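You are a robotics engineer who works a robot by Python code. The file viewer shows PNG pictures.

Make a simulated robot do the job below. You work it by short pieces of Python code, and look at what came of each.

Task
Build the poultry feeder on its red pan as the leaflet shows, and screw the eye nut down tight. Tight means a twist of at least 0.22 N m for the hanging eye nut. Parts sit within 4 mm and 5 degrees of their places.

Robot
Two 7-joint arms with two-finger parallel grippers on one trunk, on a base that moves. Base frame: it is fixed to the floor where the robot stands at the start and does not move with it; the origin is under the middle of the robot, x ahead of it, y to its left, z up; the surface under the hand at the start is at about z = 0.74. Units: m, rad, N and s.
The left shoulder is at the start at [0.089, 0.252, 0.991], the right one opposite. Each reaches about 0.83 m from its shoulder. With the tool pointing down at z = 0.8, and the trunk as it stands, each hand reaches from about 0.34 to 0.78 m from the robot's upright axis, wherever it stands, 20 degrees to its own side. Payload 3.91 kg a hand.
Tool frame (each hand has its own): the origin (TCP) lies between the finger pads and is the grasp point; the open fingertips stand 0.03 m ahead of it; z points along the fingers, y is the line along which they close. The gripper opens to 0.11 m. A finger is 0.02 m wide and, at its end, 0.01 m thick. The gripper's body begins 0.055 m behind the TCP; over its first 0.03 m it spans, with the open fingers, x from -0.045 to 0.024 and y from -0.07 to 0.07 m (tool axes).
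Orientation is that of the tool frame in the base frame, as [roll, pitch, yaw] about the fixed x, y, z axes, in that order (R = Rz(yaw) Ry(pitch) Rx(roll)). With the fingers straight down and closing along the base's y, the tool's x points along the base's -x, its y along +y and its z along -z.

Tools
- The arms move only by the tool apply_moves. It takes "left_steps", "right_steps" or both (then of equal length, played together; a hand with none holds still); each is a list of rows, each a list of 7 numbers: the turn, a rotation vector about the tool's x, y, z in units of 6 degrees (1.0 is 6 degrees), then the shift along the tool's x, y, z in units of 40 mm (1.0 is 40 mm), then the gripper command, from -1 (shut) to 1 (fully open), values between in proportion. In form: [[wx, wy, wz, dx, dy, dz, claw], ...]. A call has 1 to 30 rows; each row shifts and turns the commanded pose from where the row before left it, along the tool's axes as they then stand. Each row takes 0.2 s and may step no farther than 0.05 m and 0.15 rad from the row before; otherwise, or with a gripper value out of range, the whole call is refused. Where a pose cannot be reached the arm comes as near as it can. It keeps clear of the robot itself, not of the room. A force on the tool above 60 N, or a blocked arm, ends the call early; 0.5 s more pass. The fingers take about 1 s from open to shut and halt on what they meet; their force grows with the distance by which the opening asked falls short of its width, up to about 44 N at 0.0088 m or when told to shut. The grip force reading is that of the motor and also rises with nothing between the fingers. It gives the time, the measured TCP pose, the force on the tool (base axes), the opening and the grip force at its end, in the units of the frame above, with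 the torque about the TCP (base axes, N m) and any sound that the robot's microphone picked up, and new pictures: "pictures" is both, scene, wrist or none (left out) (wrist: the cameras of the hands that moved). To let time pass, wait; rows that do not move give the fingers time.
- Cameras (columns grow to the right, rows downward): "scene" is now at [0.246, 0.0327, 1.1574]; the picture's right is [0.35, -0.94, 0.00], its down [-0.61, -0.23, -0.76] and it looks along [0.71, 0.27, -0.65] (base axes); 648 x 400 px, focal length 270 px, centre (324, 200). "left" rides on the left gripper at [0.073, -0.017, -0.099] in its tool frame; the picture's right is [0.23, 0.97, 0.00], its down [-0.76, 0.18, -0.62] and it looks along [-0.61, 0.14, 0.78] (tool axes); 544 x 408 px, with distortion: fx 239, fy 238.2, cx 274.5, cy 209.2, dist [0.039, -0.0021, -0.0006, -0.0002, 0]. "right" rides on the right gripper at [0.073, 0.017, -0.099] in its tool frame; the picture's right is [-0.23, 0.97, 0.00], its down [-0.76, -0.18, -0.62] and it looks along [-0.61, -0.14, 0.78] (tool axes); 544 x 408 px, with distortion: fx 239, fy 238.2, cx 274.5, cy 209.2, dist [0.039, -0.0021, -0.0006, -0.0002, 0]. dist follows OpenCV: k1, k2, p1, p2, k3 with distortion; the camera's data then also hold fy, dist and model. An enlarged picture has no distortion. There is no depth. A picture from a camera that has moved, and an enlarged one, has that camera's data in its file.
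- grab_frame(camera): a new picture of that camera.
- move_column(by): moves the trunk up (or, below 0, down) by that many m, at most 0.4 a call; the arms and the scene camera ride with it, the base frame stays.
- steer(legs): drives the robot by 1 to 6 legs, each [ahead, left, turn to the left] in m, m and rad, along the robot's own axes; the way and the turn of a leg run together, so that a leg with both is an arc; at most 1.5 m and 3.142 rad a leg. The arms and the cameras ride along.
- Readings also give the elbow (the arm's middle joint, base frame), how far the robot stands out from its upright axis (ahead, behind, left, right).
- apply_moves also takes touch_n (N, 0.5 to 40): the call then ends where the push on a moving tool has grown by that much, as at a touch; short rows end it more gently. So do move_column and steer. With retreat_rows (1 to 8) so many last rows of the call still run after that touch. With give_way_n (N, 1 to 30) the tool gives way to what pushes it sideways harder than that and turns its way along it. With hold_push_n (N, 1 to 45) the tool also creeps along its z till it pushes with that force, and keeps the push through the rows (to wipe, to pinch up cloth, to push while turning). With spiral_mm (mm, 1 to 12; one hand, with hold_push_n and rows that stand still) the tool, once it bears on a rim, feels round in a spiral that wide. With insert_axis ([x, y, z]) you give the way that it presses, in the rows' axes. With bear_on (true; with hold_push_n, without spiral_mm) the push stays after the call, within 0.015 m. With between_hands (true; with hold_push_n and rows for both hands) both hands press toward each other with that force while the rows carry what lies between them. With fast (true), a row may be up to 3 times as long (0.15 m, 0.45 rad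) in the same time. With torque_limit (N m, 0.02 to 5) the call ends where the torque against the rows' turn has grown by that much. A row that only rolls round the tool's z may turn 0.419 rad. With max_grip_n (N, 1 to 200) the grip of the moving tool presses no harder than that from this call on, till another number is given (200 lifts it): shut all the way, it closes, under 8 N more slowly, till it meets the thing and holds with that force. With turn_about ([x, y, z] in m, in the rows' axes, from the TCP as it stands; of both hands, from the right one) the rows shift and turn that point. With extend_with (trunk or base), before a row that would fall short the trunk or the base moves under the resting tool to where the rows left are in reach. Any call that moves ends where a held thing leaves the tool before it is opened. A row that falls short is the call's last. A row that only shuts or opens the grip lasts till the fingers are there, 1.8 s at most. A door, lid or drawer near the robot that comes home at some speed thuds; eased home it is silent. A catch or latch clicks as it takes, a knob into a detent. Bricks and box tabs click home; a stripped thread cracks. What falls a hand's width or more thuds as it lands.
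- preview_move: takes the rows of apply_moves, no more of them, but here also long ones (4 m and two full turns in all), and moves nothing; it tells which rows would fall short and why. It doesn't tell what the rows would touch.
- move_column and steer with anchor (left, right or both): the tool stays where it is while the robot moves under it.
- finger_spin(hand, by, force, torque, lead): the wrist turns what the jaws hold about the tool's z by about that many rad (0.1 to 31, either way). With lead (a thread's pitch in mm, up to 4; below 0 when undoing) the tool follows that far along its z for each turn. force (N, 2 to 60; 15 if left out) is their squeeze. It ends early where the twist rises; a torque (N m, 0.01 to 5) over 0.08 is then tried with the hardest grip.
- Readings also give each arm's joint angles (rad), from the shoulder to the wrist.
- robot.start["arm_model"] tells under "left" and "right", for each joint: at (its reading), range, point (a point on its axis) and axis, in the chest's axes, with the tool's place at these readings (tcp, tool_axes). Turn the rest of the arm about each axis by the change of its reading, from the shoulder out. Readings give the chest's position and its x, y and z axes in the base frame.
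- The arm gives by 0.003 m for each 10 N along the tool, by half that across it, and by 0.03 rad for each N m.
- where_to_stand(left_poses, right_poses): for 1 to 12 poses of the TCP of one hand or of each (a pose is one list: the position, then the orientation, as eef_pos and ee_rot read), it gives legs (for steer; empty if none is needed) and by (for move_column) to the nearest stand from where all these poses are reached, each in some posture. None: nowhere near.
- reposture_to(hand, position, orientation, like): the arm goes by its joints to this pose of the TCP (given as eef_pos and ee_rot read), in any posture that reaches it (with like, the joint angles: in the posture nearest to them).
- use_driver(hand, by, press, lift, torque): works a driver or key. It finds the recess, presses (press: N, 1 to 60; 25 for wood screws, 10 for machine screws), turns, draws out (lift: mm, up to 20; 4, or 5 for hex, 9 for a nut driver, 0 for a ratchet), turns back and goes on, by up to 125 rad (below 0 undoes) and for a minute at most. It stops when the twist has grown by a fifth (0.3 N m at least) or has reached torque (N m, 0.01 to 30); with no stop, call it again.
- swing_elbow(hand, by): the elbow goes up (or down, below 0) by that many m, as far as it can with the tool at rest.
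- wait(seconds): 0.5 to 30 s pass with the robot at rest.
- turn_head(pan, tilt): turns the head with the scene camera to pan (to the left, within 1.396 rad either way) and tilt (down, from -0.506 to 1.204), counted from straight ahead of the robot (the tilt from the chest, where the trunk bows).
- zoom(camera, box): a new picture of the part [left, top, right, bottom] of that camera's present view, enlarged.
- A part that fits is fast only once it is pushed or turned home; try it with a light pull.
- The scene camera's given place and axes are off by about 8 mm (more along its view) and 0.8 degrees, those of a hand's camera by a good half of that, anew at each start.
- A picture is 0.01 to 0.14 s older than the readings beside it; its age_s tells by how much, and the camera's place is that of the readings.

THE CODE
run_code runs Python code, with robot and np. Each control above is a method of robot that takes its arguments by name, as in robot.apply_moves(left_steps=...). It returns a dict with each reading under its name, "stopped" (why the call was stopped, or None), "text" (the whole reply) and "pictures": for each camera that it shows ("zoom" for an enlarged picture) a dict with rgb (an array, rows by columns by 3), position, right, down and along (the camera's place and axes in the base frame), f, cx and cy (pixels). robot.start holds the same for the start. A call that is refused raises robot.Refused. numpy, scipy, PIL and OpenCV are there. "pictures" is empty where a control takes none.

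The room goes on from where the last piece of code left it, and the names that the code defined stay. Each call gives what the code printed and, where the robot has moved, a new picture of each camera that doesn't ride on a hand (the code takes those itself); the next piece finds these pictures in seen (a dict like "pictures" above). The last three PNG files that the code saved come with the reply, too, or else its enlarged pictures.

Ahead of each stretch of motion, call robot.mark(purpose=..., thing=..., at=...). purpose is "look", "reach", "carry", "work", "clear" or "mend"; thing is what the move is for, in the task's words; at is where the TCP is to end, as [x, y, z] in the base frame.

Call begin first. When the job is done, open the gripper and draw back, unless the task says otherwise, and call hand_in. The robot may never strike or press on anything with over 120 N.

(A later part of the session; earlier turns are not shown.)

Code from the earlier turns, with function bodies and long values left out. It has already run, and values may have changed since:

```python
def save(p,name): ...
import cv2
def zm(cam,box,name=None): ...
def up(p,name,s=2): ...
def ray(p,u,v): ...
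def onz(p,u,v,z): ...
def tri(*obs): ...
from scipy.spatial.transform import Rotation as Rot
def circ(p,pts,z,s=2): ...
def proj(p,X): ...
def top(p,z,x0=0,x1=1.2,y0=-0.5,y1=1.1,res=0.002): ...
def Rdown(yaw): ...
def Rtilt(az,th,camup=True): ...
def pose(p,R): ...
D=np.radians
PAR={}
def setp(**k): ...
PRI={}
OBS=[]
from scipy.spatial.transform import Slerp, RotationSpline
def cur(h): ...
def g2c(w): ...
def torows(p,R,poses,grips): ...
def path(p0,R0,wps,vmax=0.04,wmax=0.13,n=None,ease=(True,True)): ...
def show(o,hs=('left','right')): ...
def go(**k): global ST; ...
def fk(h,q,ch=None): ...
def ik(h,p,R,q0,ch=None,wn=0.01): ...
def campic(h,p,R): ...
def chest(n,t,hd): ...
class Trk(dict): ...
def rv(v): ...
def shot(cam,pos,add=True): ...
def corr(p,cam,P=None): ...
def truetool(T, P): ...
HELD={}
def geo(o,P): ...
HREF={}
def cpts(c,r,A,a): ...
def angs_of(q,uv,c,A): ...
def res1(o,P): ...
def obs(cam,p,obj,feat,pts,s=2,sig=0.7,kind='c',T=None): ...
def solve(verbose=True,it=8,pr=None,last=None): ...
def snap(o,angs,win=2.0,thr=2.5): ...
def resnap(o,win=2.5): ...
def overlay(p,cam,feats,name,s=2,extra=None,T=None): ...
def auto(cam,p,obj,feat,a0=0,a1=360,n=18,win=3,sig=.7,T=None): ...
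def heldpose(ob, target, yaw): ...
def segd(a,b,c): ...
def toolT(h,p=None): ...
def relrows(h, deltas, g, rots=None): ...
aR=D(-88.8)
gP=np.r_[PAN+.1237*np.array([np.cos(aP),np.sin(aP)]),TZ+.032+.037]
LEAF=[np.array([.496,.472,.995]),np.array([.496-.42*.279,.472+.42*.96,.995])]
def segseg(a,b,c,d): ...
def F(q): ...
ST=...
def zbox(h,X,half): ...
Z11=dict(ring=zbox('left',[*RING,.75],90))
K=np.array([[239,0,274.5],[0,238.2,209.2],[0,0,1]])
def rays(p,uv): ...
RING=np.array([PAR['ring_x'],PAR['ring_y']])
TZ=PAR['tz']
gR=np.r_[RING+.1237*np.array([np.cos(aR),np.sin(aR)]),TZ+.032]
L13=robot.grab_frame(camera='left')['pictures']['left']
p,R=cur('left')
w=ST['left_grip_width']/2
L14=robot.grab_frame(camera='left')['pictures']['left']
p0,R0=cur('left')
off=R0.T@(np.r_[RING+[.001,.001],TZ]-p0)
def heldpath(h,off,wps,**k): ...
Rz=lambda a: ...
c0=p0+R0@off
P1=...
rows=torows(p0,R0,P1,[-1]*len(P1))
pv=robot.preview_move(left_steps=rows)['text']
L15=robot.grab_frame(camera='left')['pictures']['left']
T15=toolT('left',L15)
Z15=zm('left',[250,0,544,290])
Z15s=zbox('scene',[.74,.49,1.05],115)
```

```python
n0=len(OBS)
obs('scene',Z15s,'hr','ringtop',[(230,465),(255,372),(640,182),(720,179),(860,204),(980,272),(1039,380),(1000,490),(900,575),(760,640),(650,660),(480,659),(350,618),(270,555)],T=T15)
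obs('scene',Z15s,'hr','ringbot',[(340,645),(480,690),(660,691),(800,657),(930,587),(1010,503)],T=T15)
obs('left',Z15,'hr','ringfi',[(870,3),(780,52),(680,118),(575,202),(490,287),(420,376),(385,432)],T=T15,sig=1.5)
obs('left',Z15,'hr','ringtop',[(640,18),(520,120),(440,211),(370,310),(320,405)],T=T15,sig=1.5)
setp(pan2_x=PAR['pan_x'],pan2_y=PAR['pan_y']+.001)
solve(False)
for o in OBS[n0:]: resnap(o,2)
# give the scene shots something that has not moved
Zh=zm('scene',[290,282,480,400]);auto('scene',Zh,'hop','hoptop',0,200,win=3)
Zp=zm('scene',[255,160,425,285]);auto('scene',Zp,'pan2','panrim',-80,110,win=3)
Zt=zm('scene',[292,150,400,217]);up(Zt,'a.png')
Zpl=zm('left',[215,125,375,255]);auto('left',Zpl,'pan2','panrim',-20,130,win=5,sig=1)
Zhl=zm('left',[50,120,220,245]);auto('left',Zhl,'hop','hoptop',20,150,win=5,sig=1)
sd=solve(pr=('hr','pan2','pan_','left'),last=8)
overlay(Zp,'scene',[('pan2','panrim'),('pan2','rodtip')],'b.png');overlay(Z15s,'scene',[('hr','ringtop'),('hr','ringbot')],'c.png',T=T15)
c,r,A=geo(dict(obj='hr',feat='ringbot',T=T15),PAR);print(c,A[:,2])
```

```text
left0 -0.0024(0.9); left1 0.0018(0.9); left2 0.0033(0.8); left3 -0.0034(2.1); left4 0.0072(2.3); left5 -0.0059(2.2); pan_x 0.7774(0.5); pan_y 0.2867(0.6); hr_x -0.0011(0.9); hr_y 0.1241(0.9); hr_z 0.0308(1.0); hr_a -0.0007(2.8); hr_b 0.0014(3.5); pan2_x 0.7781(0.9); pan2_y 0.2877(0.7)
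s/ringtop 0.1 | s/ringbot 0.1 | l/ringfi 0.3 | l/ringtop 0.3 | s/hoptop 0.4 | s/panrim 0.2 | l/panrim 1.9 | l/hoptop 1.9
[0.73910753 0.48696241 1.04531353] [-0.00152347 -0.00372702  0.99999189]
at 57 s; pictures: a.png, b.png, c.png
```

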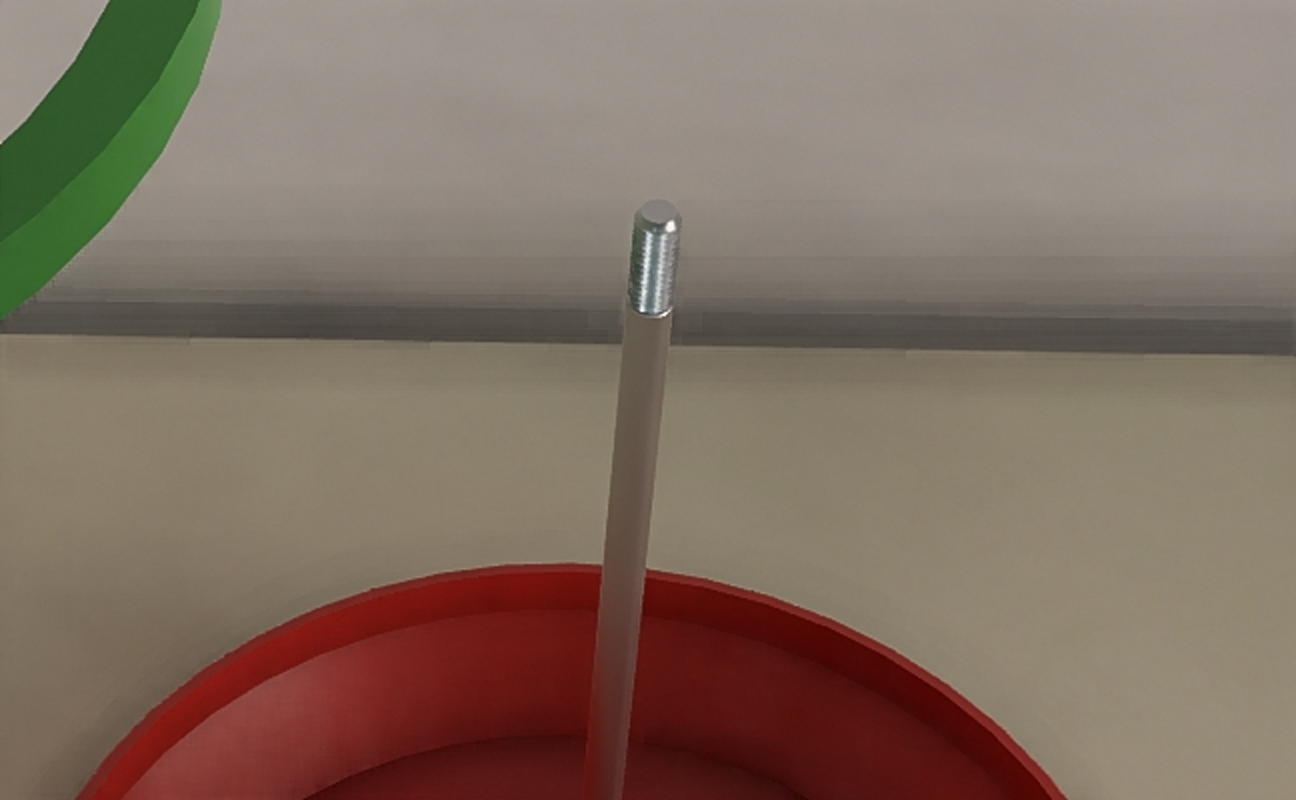

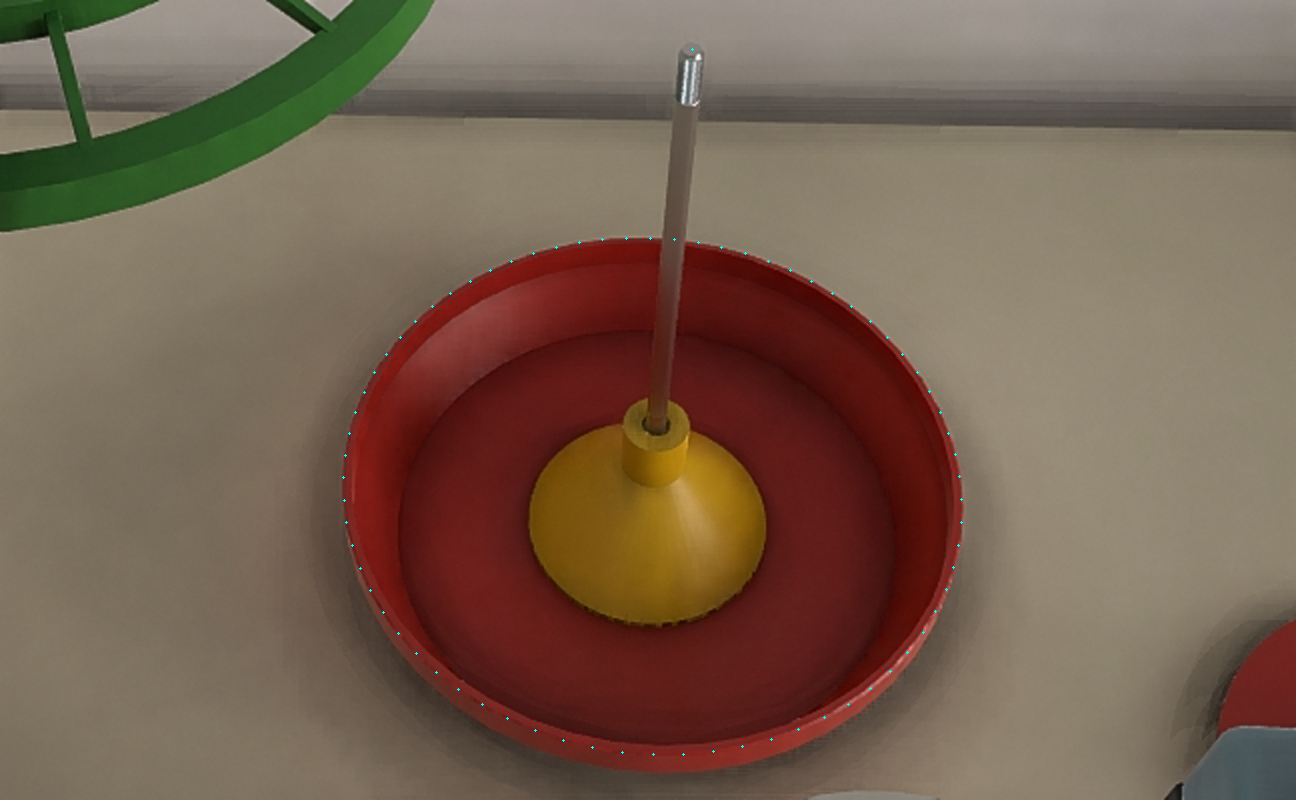

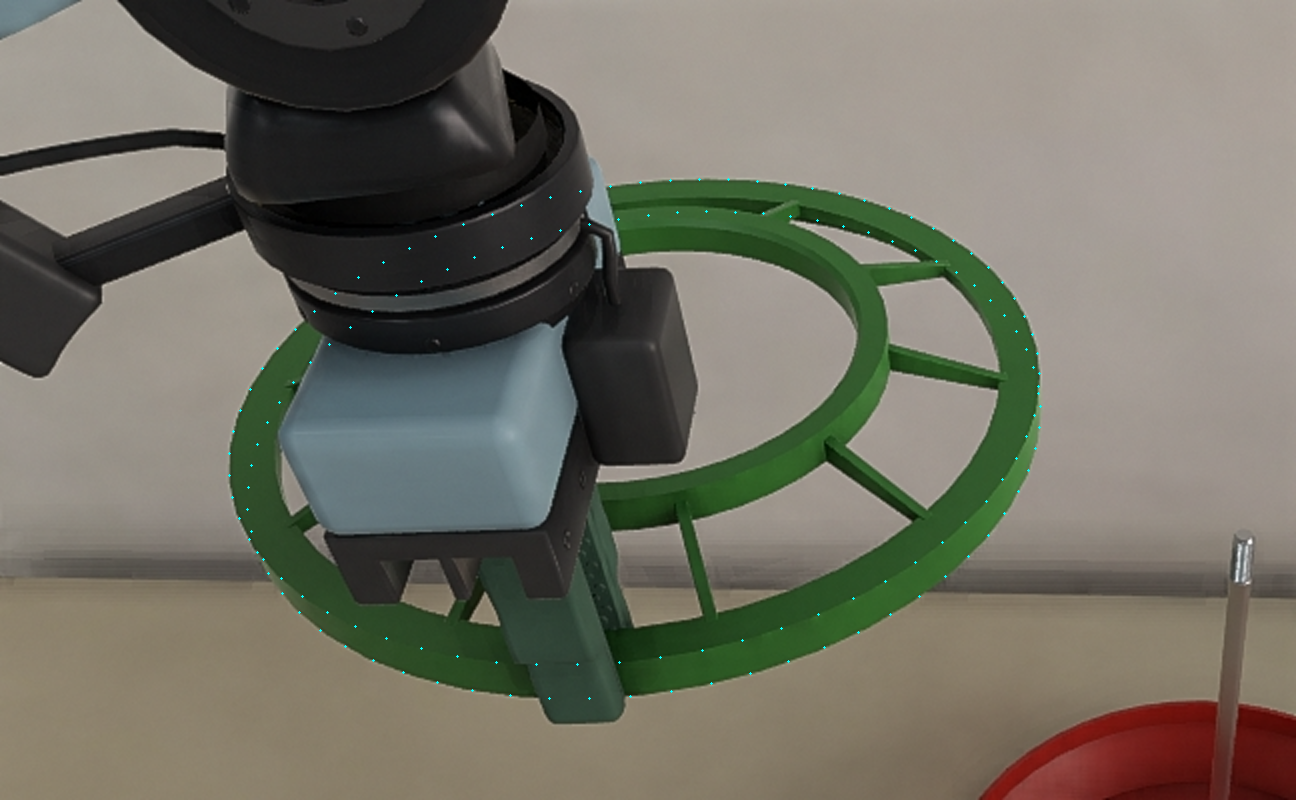

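```python
del OBS[-2:]
sd=solve(pr=('hr','pan2'),last=1)
PAN=np.array([PAR['pan2_x'],PAR['pan2_y']]);TZ=PAR['tz'];ZRIM=TZ+PAR['panrim_h']
off=np.array([PAR['hr_x'],PAR['hr_y'],PAR['hr_z']])
_,Rp=heldpose('hr',[0,0,0],D(-123))
p0,R0=cur('left')
Rm=Slerp([0,1],Rot.from_matrix([R0,Rp]))(.9).as_matrix()
P1=heldpath('left',off,[(np.r_[PAN+[-.003,.022],1.036],Rm),(np.r_[PAN,.97],Rp),(np.r_[PAN,ZRIM+.010],Rp)],vmax=.032,wmax=.11)
rows=torows(p0,R0,P1,[-1]*len(P1));pv=robot.preview_move(left_steps=rows)['text'];print(len(rows),pv,np.abs(np.linalg.norm(np.array(rows)[:,3:6],axis=1)).max());assert 'every row' in pv
q=np.array(ST['left_joint angles'])
for p,R in P1:
    q,e1,e2=ik('left',p,R,q);pts=fk('left',q)[2];print((p+R@off).round(3),pts[3].round(2),'leaf %.3f'%segseg(pts[3],pts[5],*LEAF),end=' | ')
robot.mark(purpose='carry',thing='green ring',at=(P1[-1][0]-[0,0,.02]).tolist())
o=go(left_steps=rows)
L16=robot.grab_frame(camera='left')['pictures']['left'];T16=toolT('left',L16);Z16=zm('left',[250,0,544,290]);Z16s=zm('scene',[265,180,425,290])
overlay(Z16,'left',[('hr','ringfi'),('pan2','panrim'),('pan2','panfl')],'a.png',T=T16);overlay(Z16s,'scene',[('hr','ringtop'),('pan2','panrim')],'b.png',T=T16)
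c,r,A=geo(dict(obj='hr',feat='ringbot',T=T16),PAR);print(c,A[:,2],PAN)
```

```text
hr_x -0.0012(0.9); hr_y 0.1242(1.0); hr_z 0.0312(1.2); hr_a -0.0006(3.6); hr_b 0.0010(4.2); pan2_x 0.7775(1.0); pan2_y 0.2876(0.8)
s/panrim 0.1
18 every row is in reach 0.7573601894165978
[0.741 0.476 1.045] [0.42 0.67 1.3 ] leaf 0.290 | [0.746 0.454 1.045] [0.43 0.66 1.3 ] leaf 0.290 | [0.752 0.426 1.044] [0.44 0.65 1.3 ] leaf 0.291 | [0.757 0.4   1.044] [0.45 0.64 1.3 ] leaf 0.291 | [0.762 0.377 1.043] [0.46 0.63 1.3 ] leaf 0.291 | [0.766 0.356 1.042] [0.46 0.62 1.29] leaf 0.290 | [0.77  0.338 1.04 ] [0.47 0.62 1.29] leaf 0.290 | [0.773 0.322 1.038] [0.48 0.61 1.29] leaf 0.288 | [0.775 0.307 1.035] [0.48 0.61 1.28] leaf 0.286 | [0.777 0.294 1.008] [0.49 0.6  1.27] leaf 0.269 | [0.777 0.288 0.979] [0.5  0.6  1.26] leaf 0.249 | [0.778 0.288 0.948] [0.5  0.6  1.24] leaf 0.229 | [0.778 0.288 0.918] [0.5  0.6  1.23] leaf 0.209 | [0.778 0.288 0.888] [0.51 0.59 1.21] leaf 0.189 | [0.778 0.288 0.857] [0.51 0.59 1.19] leaf 0.170 | [0.778 0.288 0.827] [0.51 0.58 1.18] leaf 0.151 | [0.778 0.288 0.806] [0.51 0.58 1.16] leaf 0.139 | [0.778 0.288 0.797] [0.51 0.58 1.16] leaf 0.134 | t 61.2 stopped: None
left [0.6742, 0.3553, 0.8271] [3.136, -0.007, 1.018] F [-0.3, -0.6, -1.0] T [0.1, 0.11, 0.0] w 0.0131 gf 44.4 q [1.862, 0.361, -2.018, 1.588, 1.482, -1.1, -1.056] elb [0.5129, 0.5811, 1.1578]
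left joints allow a turn about the tool's z of: [1.92, -4.014] / robot x, y, heading: [0.2226, 0.1693, 0.198] / chest position: [0.2486, 0.174, 1.1996]
[0.7795529  0.28917366 0.79661043] [-0.00666472  0.00170964  0.99997633] [0.77750539 0.28756008]
at 61 s; pictures: scene, a.png, b.png
```

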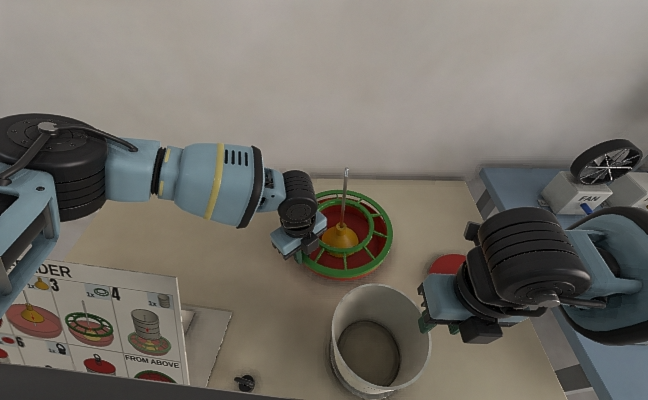

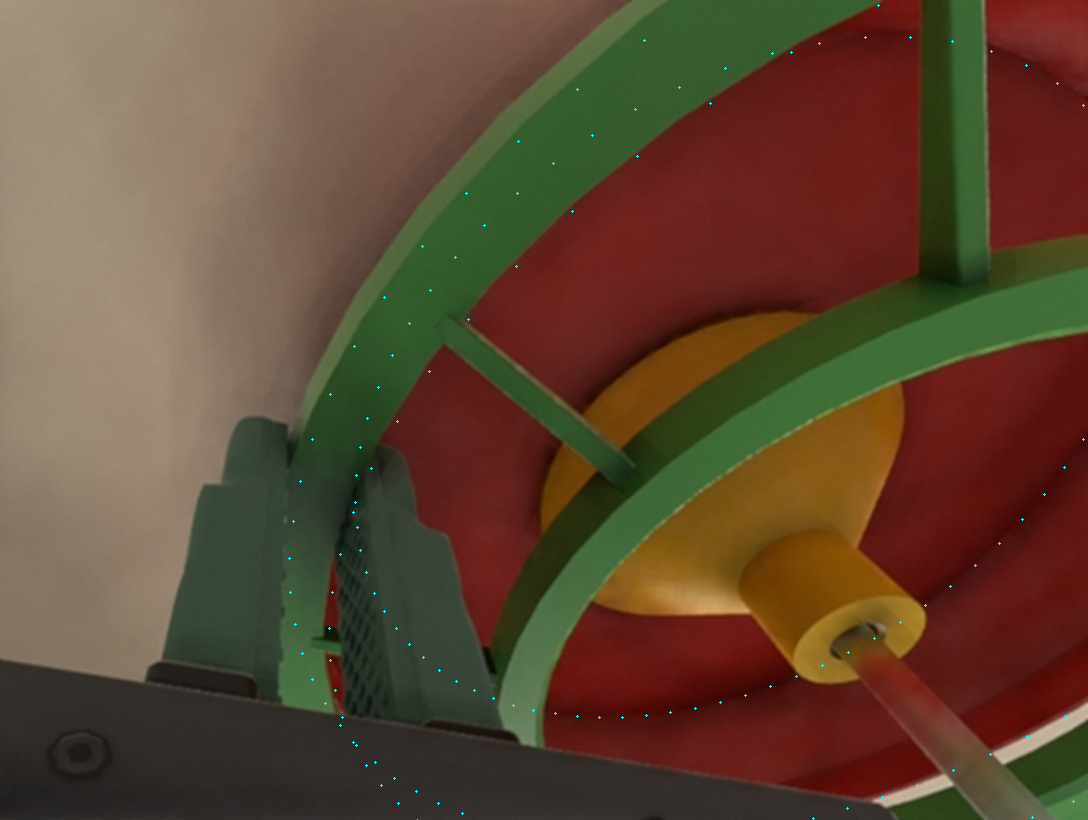

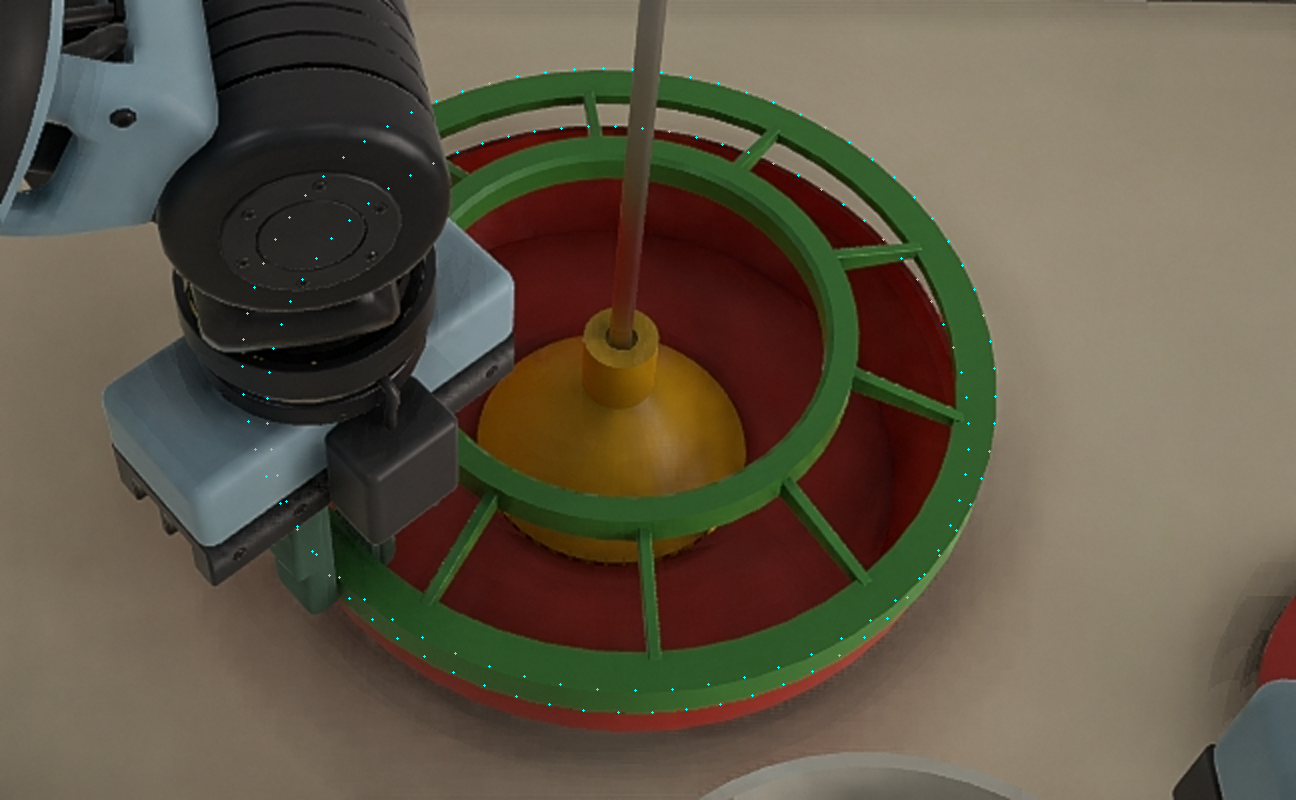

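```python
n0=len(OBS)
setp(cone2_x=PAR['pan2_x'],cone2_y=PAR['pan2_y'],cone2_z=TZ+.005)
obs('scene',Z16s,'hr','ringtop',[(450,95),(600,69),(700,78),(800,115),(900,190),(970,290),(996,400),(970,520),(880,620),(760,674),(640,690),(500,668),(400,615)],T=T16)
obs('scene',Z16s,'pan2','panrim',[(500,140),(560,128),(690,134),(800,180),(870,236)])
obs('scene',Z16s,'cone2','conetop',[(584,338),(620,367),(658,338),(598,317)])
obs('scene',Zp,'cone2','conetop',[(623,425),(656,451),(689,425),(636,404)]);obs('scene',Zp,'cone2','conebase',[(530,520),(570,447),(765,525),(730,450)])
obs('left',Z16,'hr','ringfi',[(870,3),(780,52),(680,118),(575,202),(490,287),(420,376),(385,432)],T=T16,sig=1.5)
obs('left',Z16,'cone2','conetop',[(795,661),(830,613),(890,595),(925,620),(900,658),(830,684)],sig=1)
obs('left',Z16,'cone2','conebase',[(541,510),(600,397),(700,329),(790,311),(904,410)],sig=1.5)
obs('left',Z16,'pan2','panfl',[(880,30),(960,40),(1050,78),(600,716),(700,708),(780,688)],sig=2)
solve(False)
for o in OBS[n0:]: resnap(o,2)
sd=solve(pr=('hr','pan2','cone2','left','panfl'),last=9)
c,r,A=geo(dict(obj='hr',feat='ringbot',T=T16),PAR);PAN=np.array([PAR['pan2_x'],PAR['pan2_y']]);print(c,A[:,2],PAN,c[:2]-PAN)
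```

```text
left0 -0.0021(0.7); left1 0.0022(0.9); left2 0.0030(0.8); left3 -0.0027(2.3); left4 0.0068(2.4); left5 -0.0060(2.4); panfl_h 0.0049(0.4); panfl_r 0.1052(0.3); hr_x -0.0012(0.8); hr_y 0.1247(0.8); hr_z 0.0324(1.0); hr_a -0.0011(2.7); hr_b 0.0030(3.2); pan2_x 0.7772(0.8); pan2_y 0.2878(0.6); cone2_x 0.7785(0.7); cone2_y 0.2877(0.6); cone2_z 0.7438(0.8)
s/ringtop 0.2 | s/panrim 0.1 | s/conetop 0.2 | s/conetop 0.1 | s/conebase 0.1 | l/ringfi 1.1 | l/conetop 0.4 | l/conebase 0.3 | l/panfl 0.9
[0.77997088 0.28854567 0.79506267] [-7.27867224e-03 -6.96625977e-04  9.99973267e-01] [0.77724701 0.28777322] [0.00272387 0.00077245]
at 61 s; pictures: none, as the robot has not moved
```

```python
zs=np.r_[-.001,-.003,-.005,np.arange(-.007,-.0235,-.002)]
dl=[[*(np.array([-.0021,-.0008])*min(1,(i+1)/2)),z] for i,z in enumerate(zs)]
rots=[np.array([0,.005,0])*min(1,(i+1)/2) for i in range(len(zs))]
o=go(left_steps=relrows('left',dl,-1,rots),touch_n=5)
L17=robot.grab_frame(camera='left')['pictures']['left'];T17=toolT('left',L17);Z17=zm('left',[250,0,544,290]);Z17s=zm('scene',[265,180,425,290])
overlay(Z17,'left',[('hr','ringfi'),('cone2','conetop')],'a.png',T=T17);overlay(Z17s,'scene',[('hr','ringtop'),('cone2','conetop')],'b.png',T=T17)
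c,r,A=geo(dict(obj='hr',feat='ringbot',T=T17),PAR);print(c,A[:,2],PAN,c[2]-ZRIM)
```

```text
t 64.0 stopped: stopped in row 12 (left hand): the force on the tool changed by as much as was asked; the commanded pose now lies on the row's line, as far along as the tool got
left [0.6718, 0.3538, 0.8095] [3.14, -0.003, 1.017] F [0.3, -0.4, 0.7] T [0.0, -0.11, 0.13] w 0.013 gf 43.4 q [1.826, 0.351, -2.023, 1.559, 1.463, -1.084, -1.065] elb [0.5159, 0.5742, 1.1469]
left joints allow a turn about the tool's z of: [1.92, -4.189] / robot x, y, heading: [0.2226, 0.1693, 0.198] / chest position: [0.2485, 0.1739, 1.1995] / stopped in row 12 (left hand): the force on the tool changed by as much as was asked; the commanded pose now lies on the row's line, as far along as the tool got
[0.77736579 0.28723102 0.77728027] [-0.00183813  0.00107821  0.99999773] [0.77724701 0.28777322] -0.00951784795370847
at 64 s; pictures: scene, a.png, b.png
```

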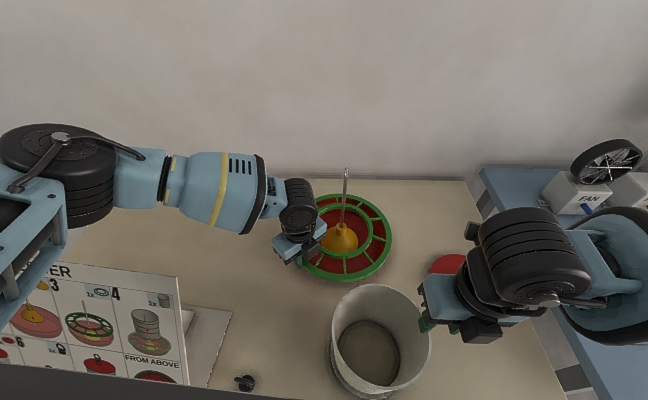

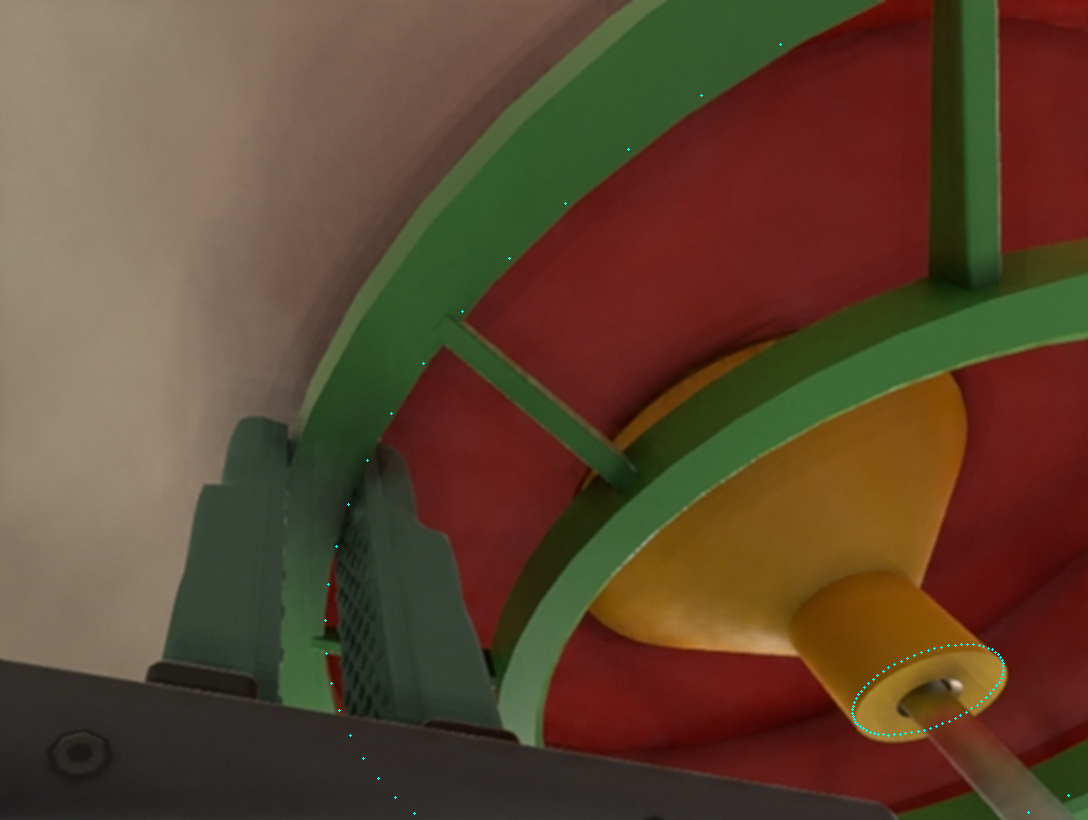

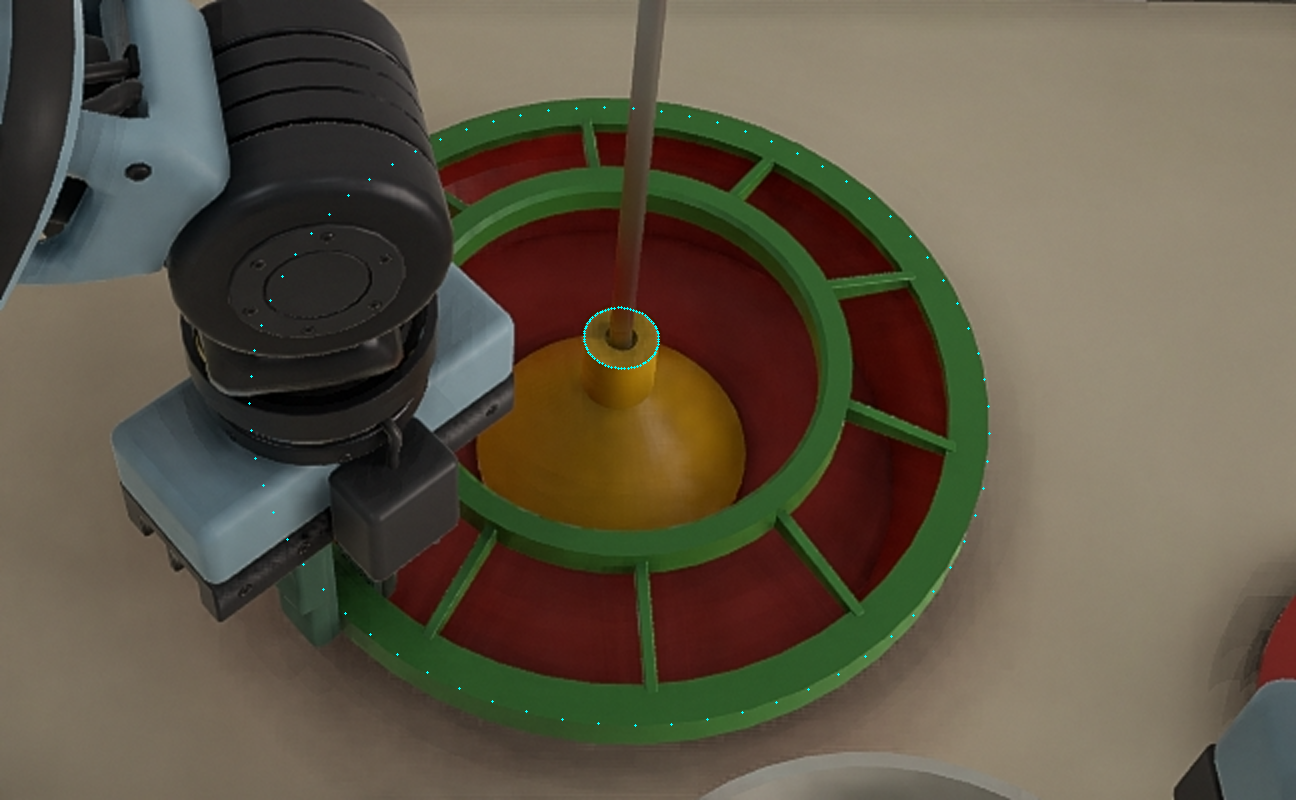

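```python
n0=len(OBS)
setp(rs_x=.7775,rs_y=.2877,rs_z=.779,rs_a=0,rs_b=-.01)
obs('scene',Z17s,'rs','ringtop',[(450,126),(600,98),(700,108),(800,145),(900,222),(962,318),(988,430),(963,545),(880,645),(760,703),(640,719),(500,697),(400,645)])
obs('scene',Z17s,'rs','ringbot',[(500,720),(640,743),(760,726),(850,688)])
obs('scene',Z17s,'cone2','conetop',[(584,338),(620,367),(658,338),(598,317)])
obs('left',Z17,'rs','ringfi',[(875,5),(785,55),(683,120),(577,204),(492,289),(421,377),(385,432)],sig=1.5)
obs('left',Z17,'cone2','conetop',[(855,718),(890,671),(960,647),(1007,673),(975,712),(895,742)],sig=1)
Z17b=zm('left',[420,180,544,330]);up(Z17b,'a.png')
solve(False)
for o in OBS[n0:]: resnap(o,2)
sd=solve(pr=('rs','pan2','cone2'),last=5)
c,r,A=geo(dict(obj='rs',feat='ringbot'),PAR)
print('depth below rim by azimuth',{a:round(1e3*(ZRIM-cpts(c,r,A,np.array([D(a)]))[0,2]),1) for a in range(0,360,45)})
overlay(Z17s,'scene',[('rs','ringtop'),('rs','ringio')],'b.png')
up(zm('scene',[340,195,420,285]),'c.png')
```

```text
pan2_x 0.7772(0.7); pan2_y 0.2876(0.6); cone2_x 0.7784(0.6); cone2_y 0.2875(0.6); cone2_z 0.7440(0.8); rs_x 0.7769(1.2); rs_y 0.2878(0.6); rs_z 0.7809(1.7); rs_a -0.0036(4.9); rs_b -0.0229(5.0)
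s/ringtop 0.1 | s/ringbot 0.1 | s/conetop 0.1 | l/ringfi 0.2 | l/conetop 0.1
depth below rim by azimuth {0: np.float64(2.9), 45: np.float64(4.1), 90: np.float64(6.4), 135: np.float64(8.4), 180: np.float64(8.9), 225: np.float64(7.7), 270: np.float64(5.4), 315: np.float64(3.5)}
at 64 s; pictures: a.png, b.png, c.png
```

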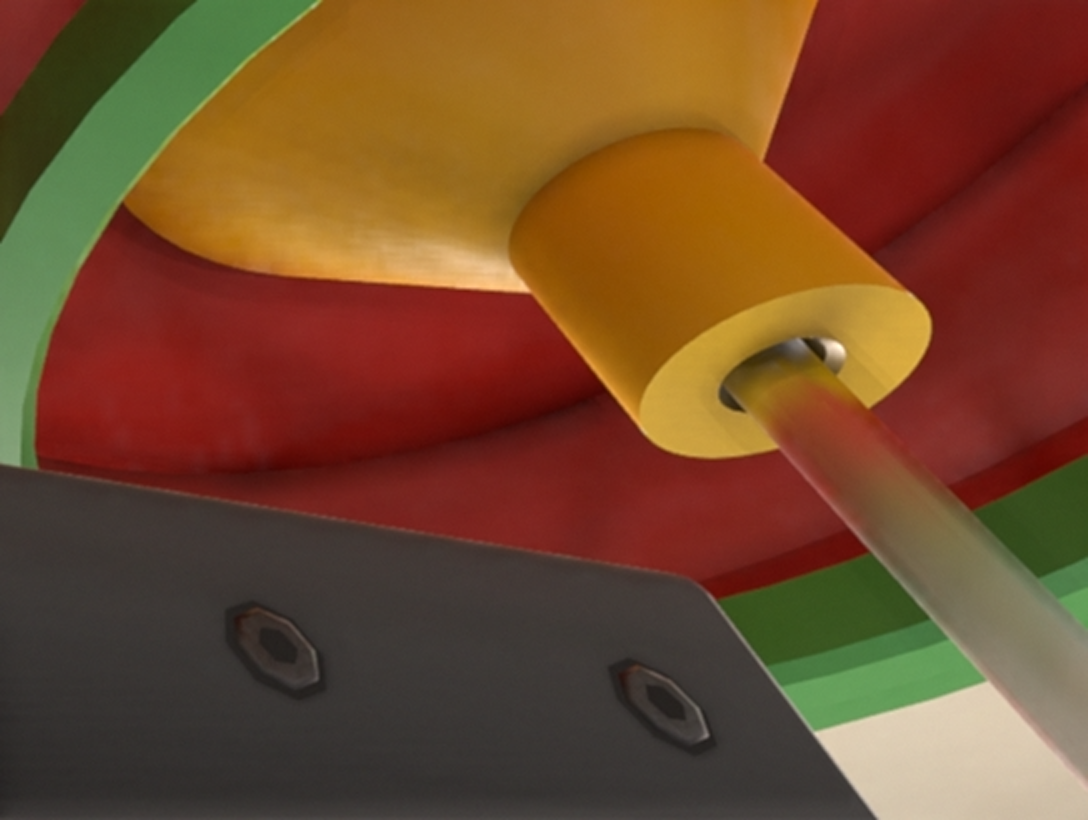

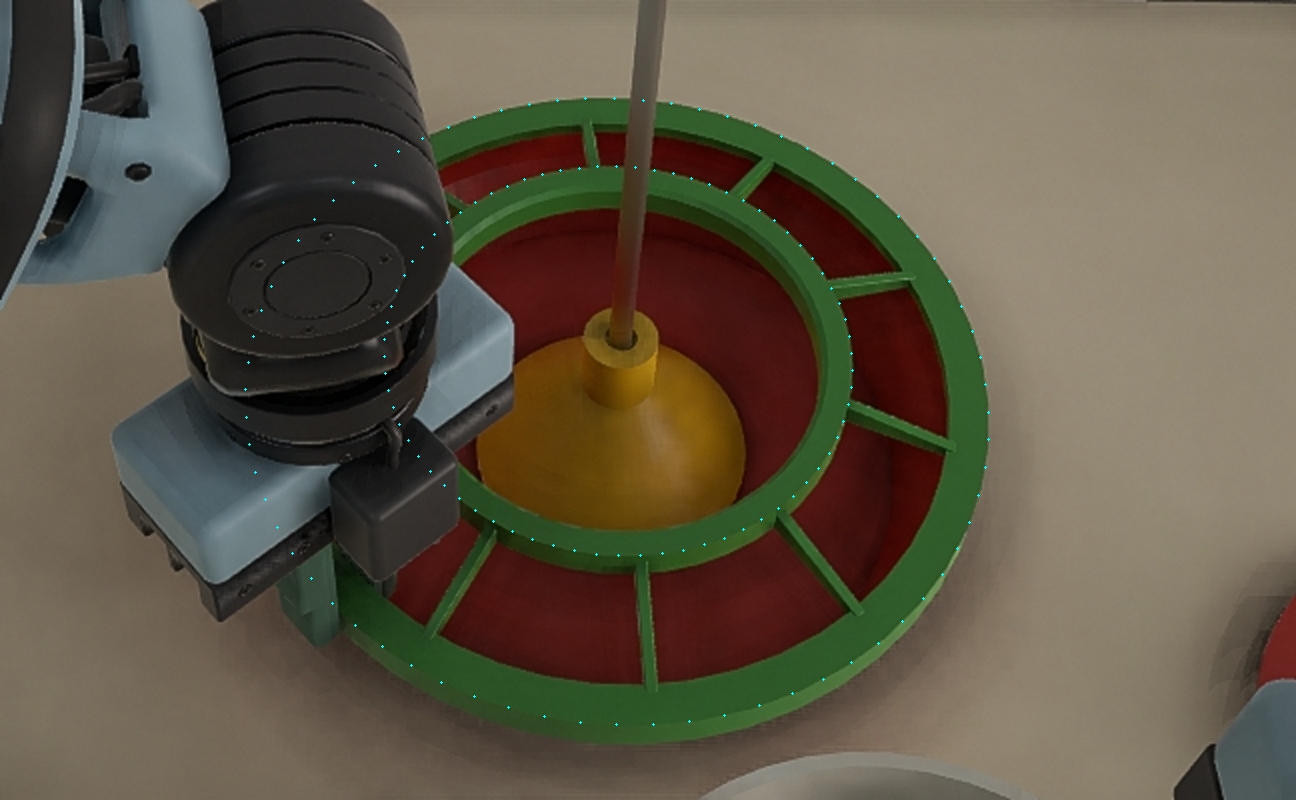

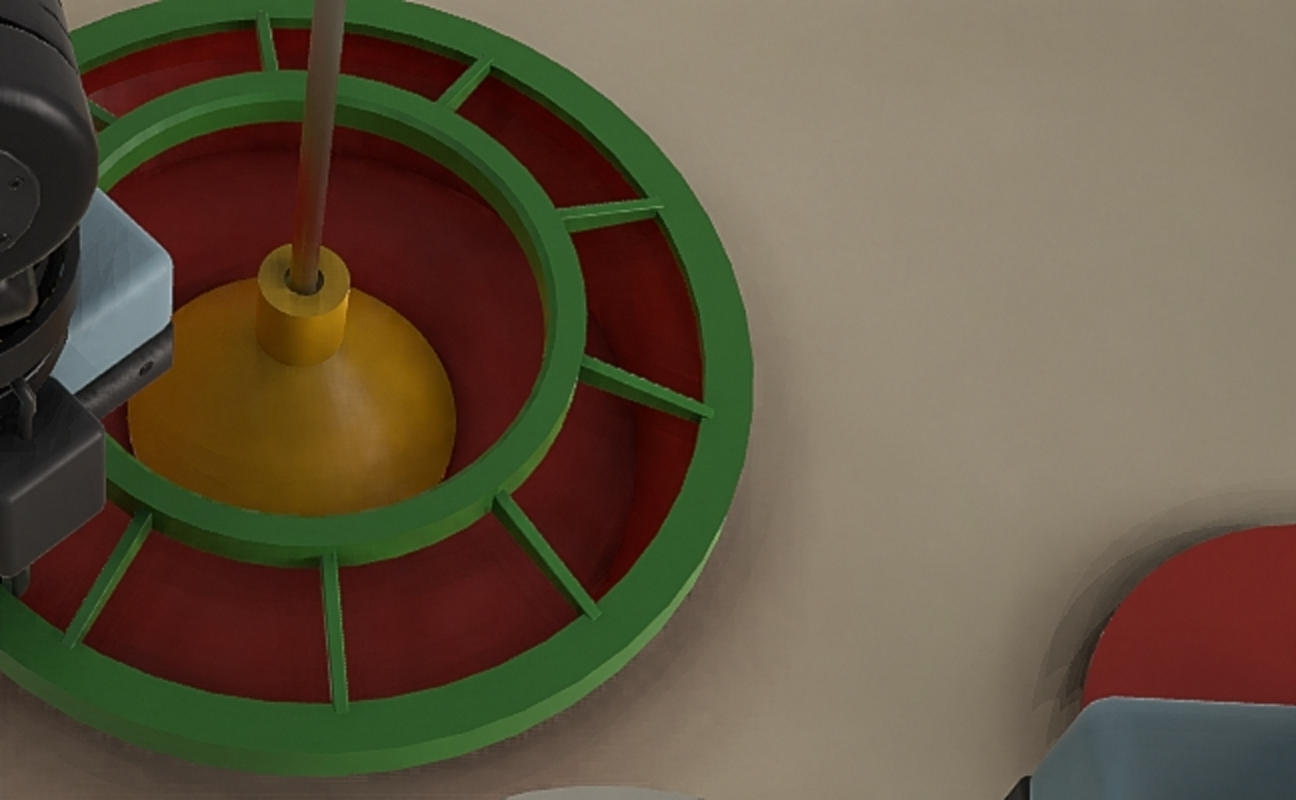

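```python
robot.mark(purpose='work',thing='green ring',at=(cur('left')[0]+[.0016,-.0003,-.001]).tolist())
o=go(left_steps=relrows('left',[[.0008,-.0001,0],[.0016,-.0003,-.0004],[.0018,-.0003,-.0008],[.0018,-.0003,-.0008]],-1))
Z18=zm('left',[250,0,544,290]);Z18s=zm('scene',[265,180,425,290])
overlay(Z18s,'scene',[('rs','ringtop'),('cone2','conetop')],'b.png');up(Z18,'a.png')
```

```text
t 65.0 stopped: None
left [0.6727, 0.3545, 0.8099] [-3.137, 0.001, 1.014] F [-0.6, 0.1, 1.2] T [0.01, 0.12, -0.01] w 0.013 gf 44.5 q [1.824, 0.346, -2.019, 1.545, 1.473, -1.091, -1.079] elb [0.5102, 0.5724, 1.1432]
left joints allow a turn about the tool's z of: [1.92, -4.189] / robot x, y, heading: [0.2226, 0.1693, 0.198] / chest position: [0.2484, 0.1739, 1.1996]
at 65 s; pictures: scene, b.png, a.png
```

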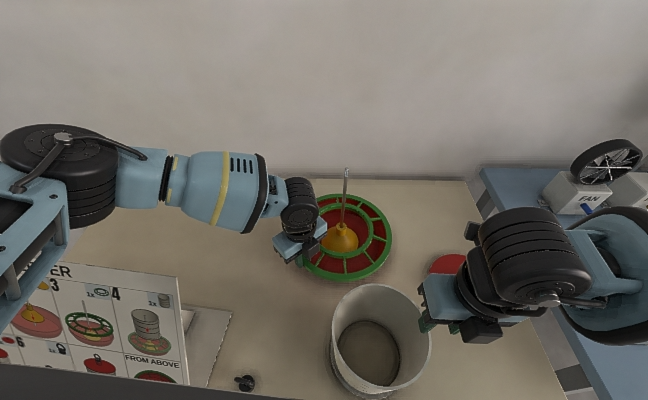

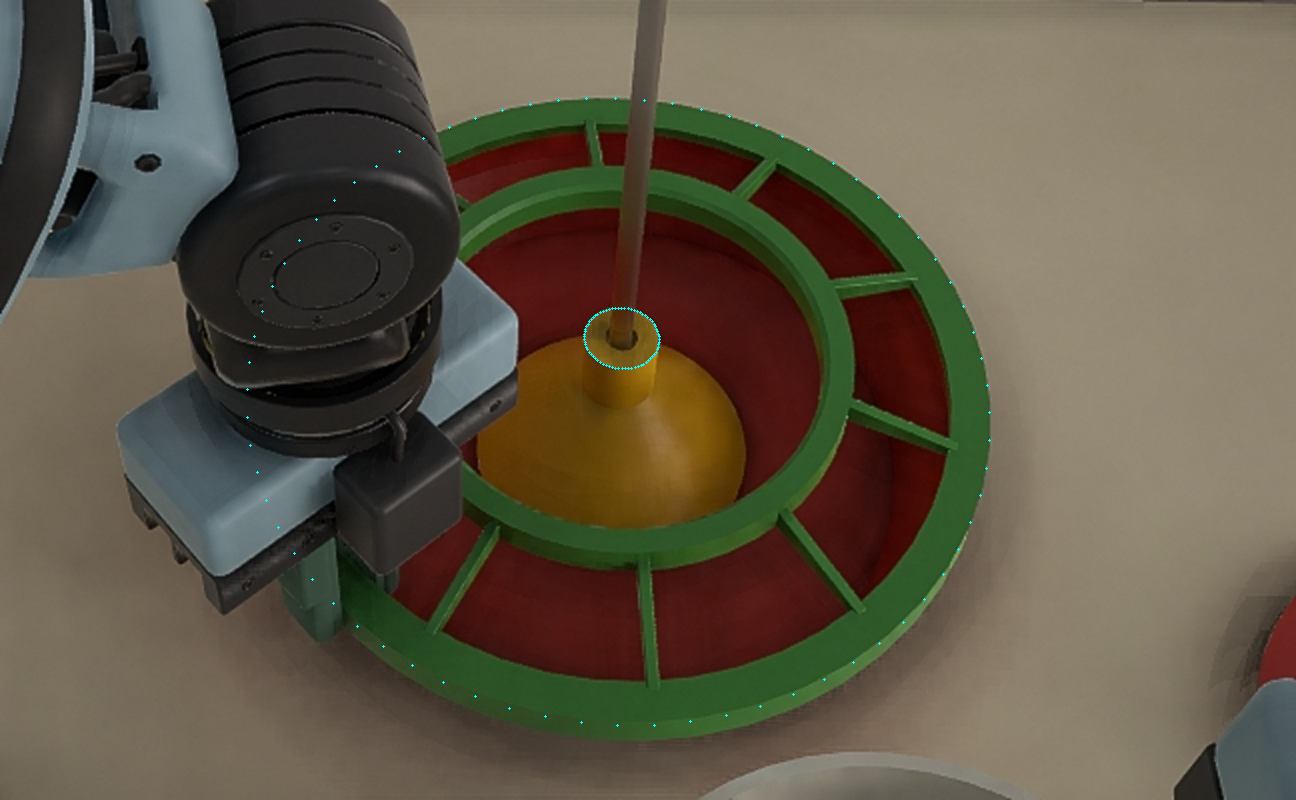

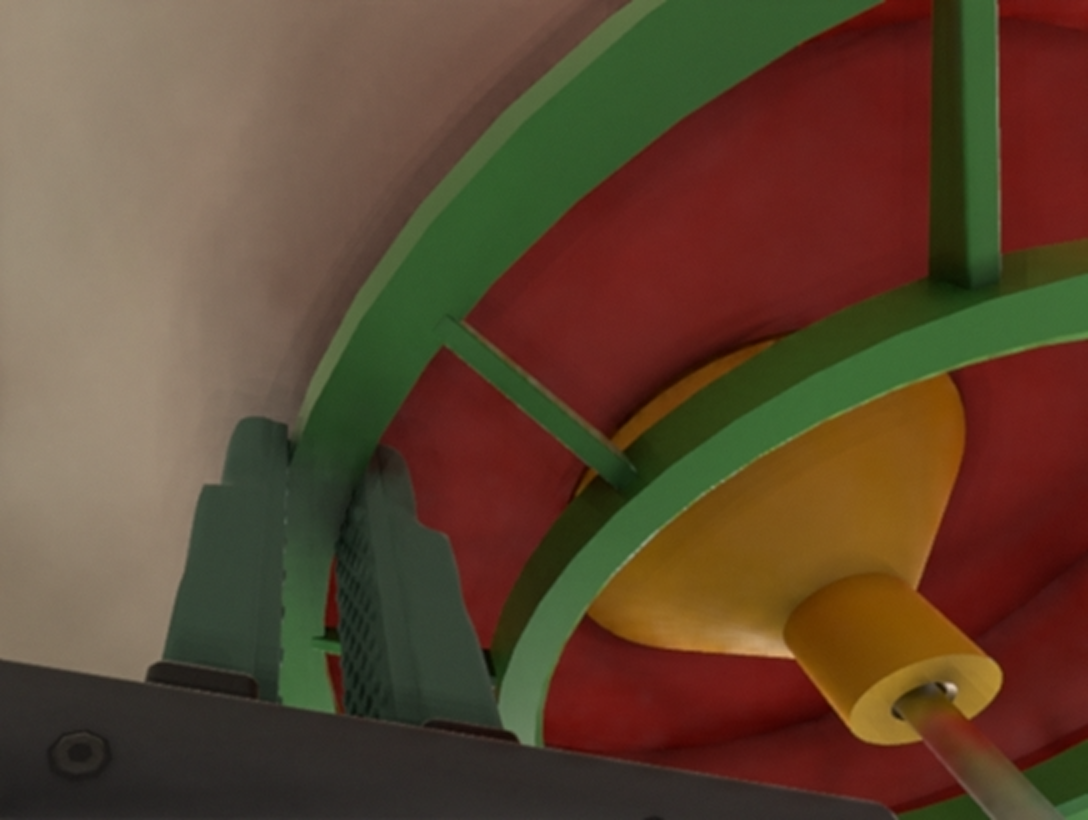

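```python
p0,R0=cur('left')
Rw=Rtilt(D(-92),D(35),False);pw=np.array([.755,.505,1.08])
P1=path(p0,R0,[(p0+[0,0,.05],R0),(pw,Rw)],vmax=.04)
rows=[[0,0,0,0,0,0,g2c(.032)]]+torows(p0,R0,P1,np.interp(np.arange(len(P1)),[3,len(P1)-1],[g2c(.032),g2c(.09)]))
pv=robot.preview_move(left_steps=rows)['text'];print(len(rows),pv);assert 'every row' in pv
box=np.array([[x,y,z] for x in(-.045,.024) for y in np.linspace(-.07,.07,5) for z in(-.055,-.085)])
print([round(np.linalg.norm((p+box@R.T)[:,:2]-PAN,axis=1).min(),3) for p,R in P1])
robot.mark(purpose='clear',thing='green ring',at=pw.tolist())
o=go(left_steps=rows)
L19=robot.grab_frame(camera='left')['pictures']['left'];Z19s=zm('scene',[265,160,425,290])
setp(r2_x=.778,r2_y=.2877,r2_z=.777,r2_a=0,r2_b=0)
overlay(L19,'left',[('r2','ringtop'),('pan2','rodtip')],'a.png');overlay(Z19s,'scene',[('r2','ringtop'),('cone2','conetop'),('pan2','rodtip')],'b.png')
```

```text
12 every row is in reach
[np.float64(0.059), np.float64(0.059), np.float64(0.061), np.float64(0.054), np.float64(0.056), np.float64(0.074), np.float64(0.103), np.float64(0.138), np.float64(0.175), np.float64(0.2), np.float64(0.211)]
t 68.1 stopped: None
left [0.7538, 0.5026, 1.0789] [3.137, 0.608, 1.534] F [-1.1, -0.9, 0.6] T [0.0, 0.01, -0.03] w 0.0898 gf 0.0 q [2.005, 0.675, -1.583, 1.129, 2.203, -1.492, -1.356] elb [0.4552, 0.6588, 1.2151]
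left joints allow a turn about the tool's z of: [1.745, -4.538] / robot x, y, heading: [0.2226, 0.1693, 0.198] / chest position: [0.2471, 0.1731, 1.2015]
at 68 s; pictures: scene, a.png, b.png
```

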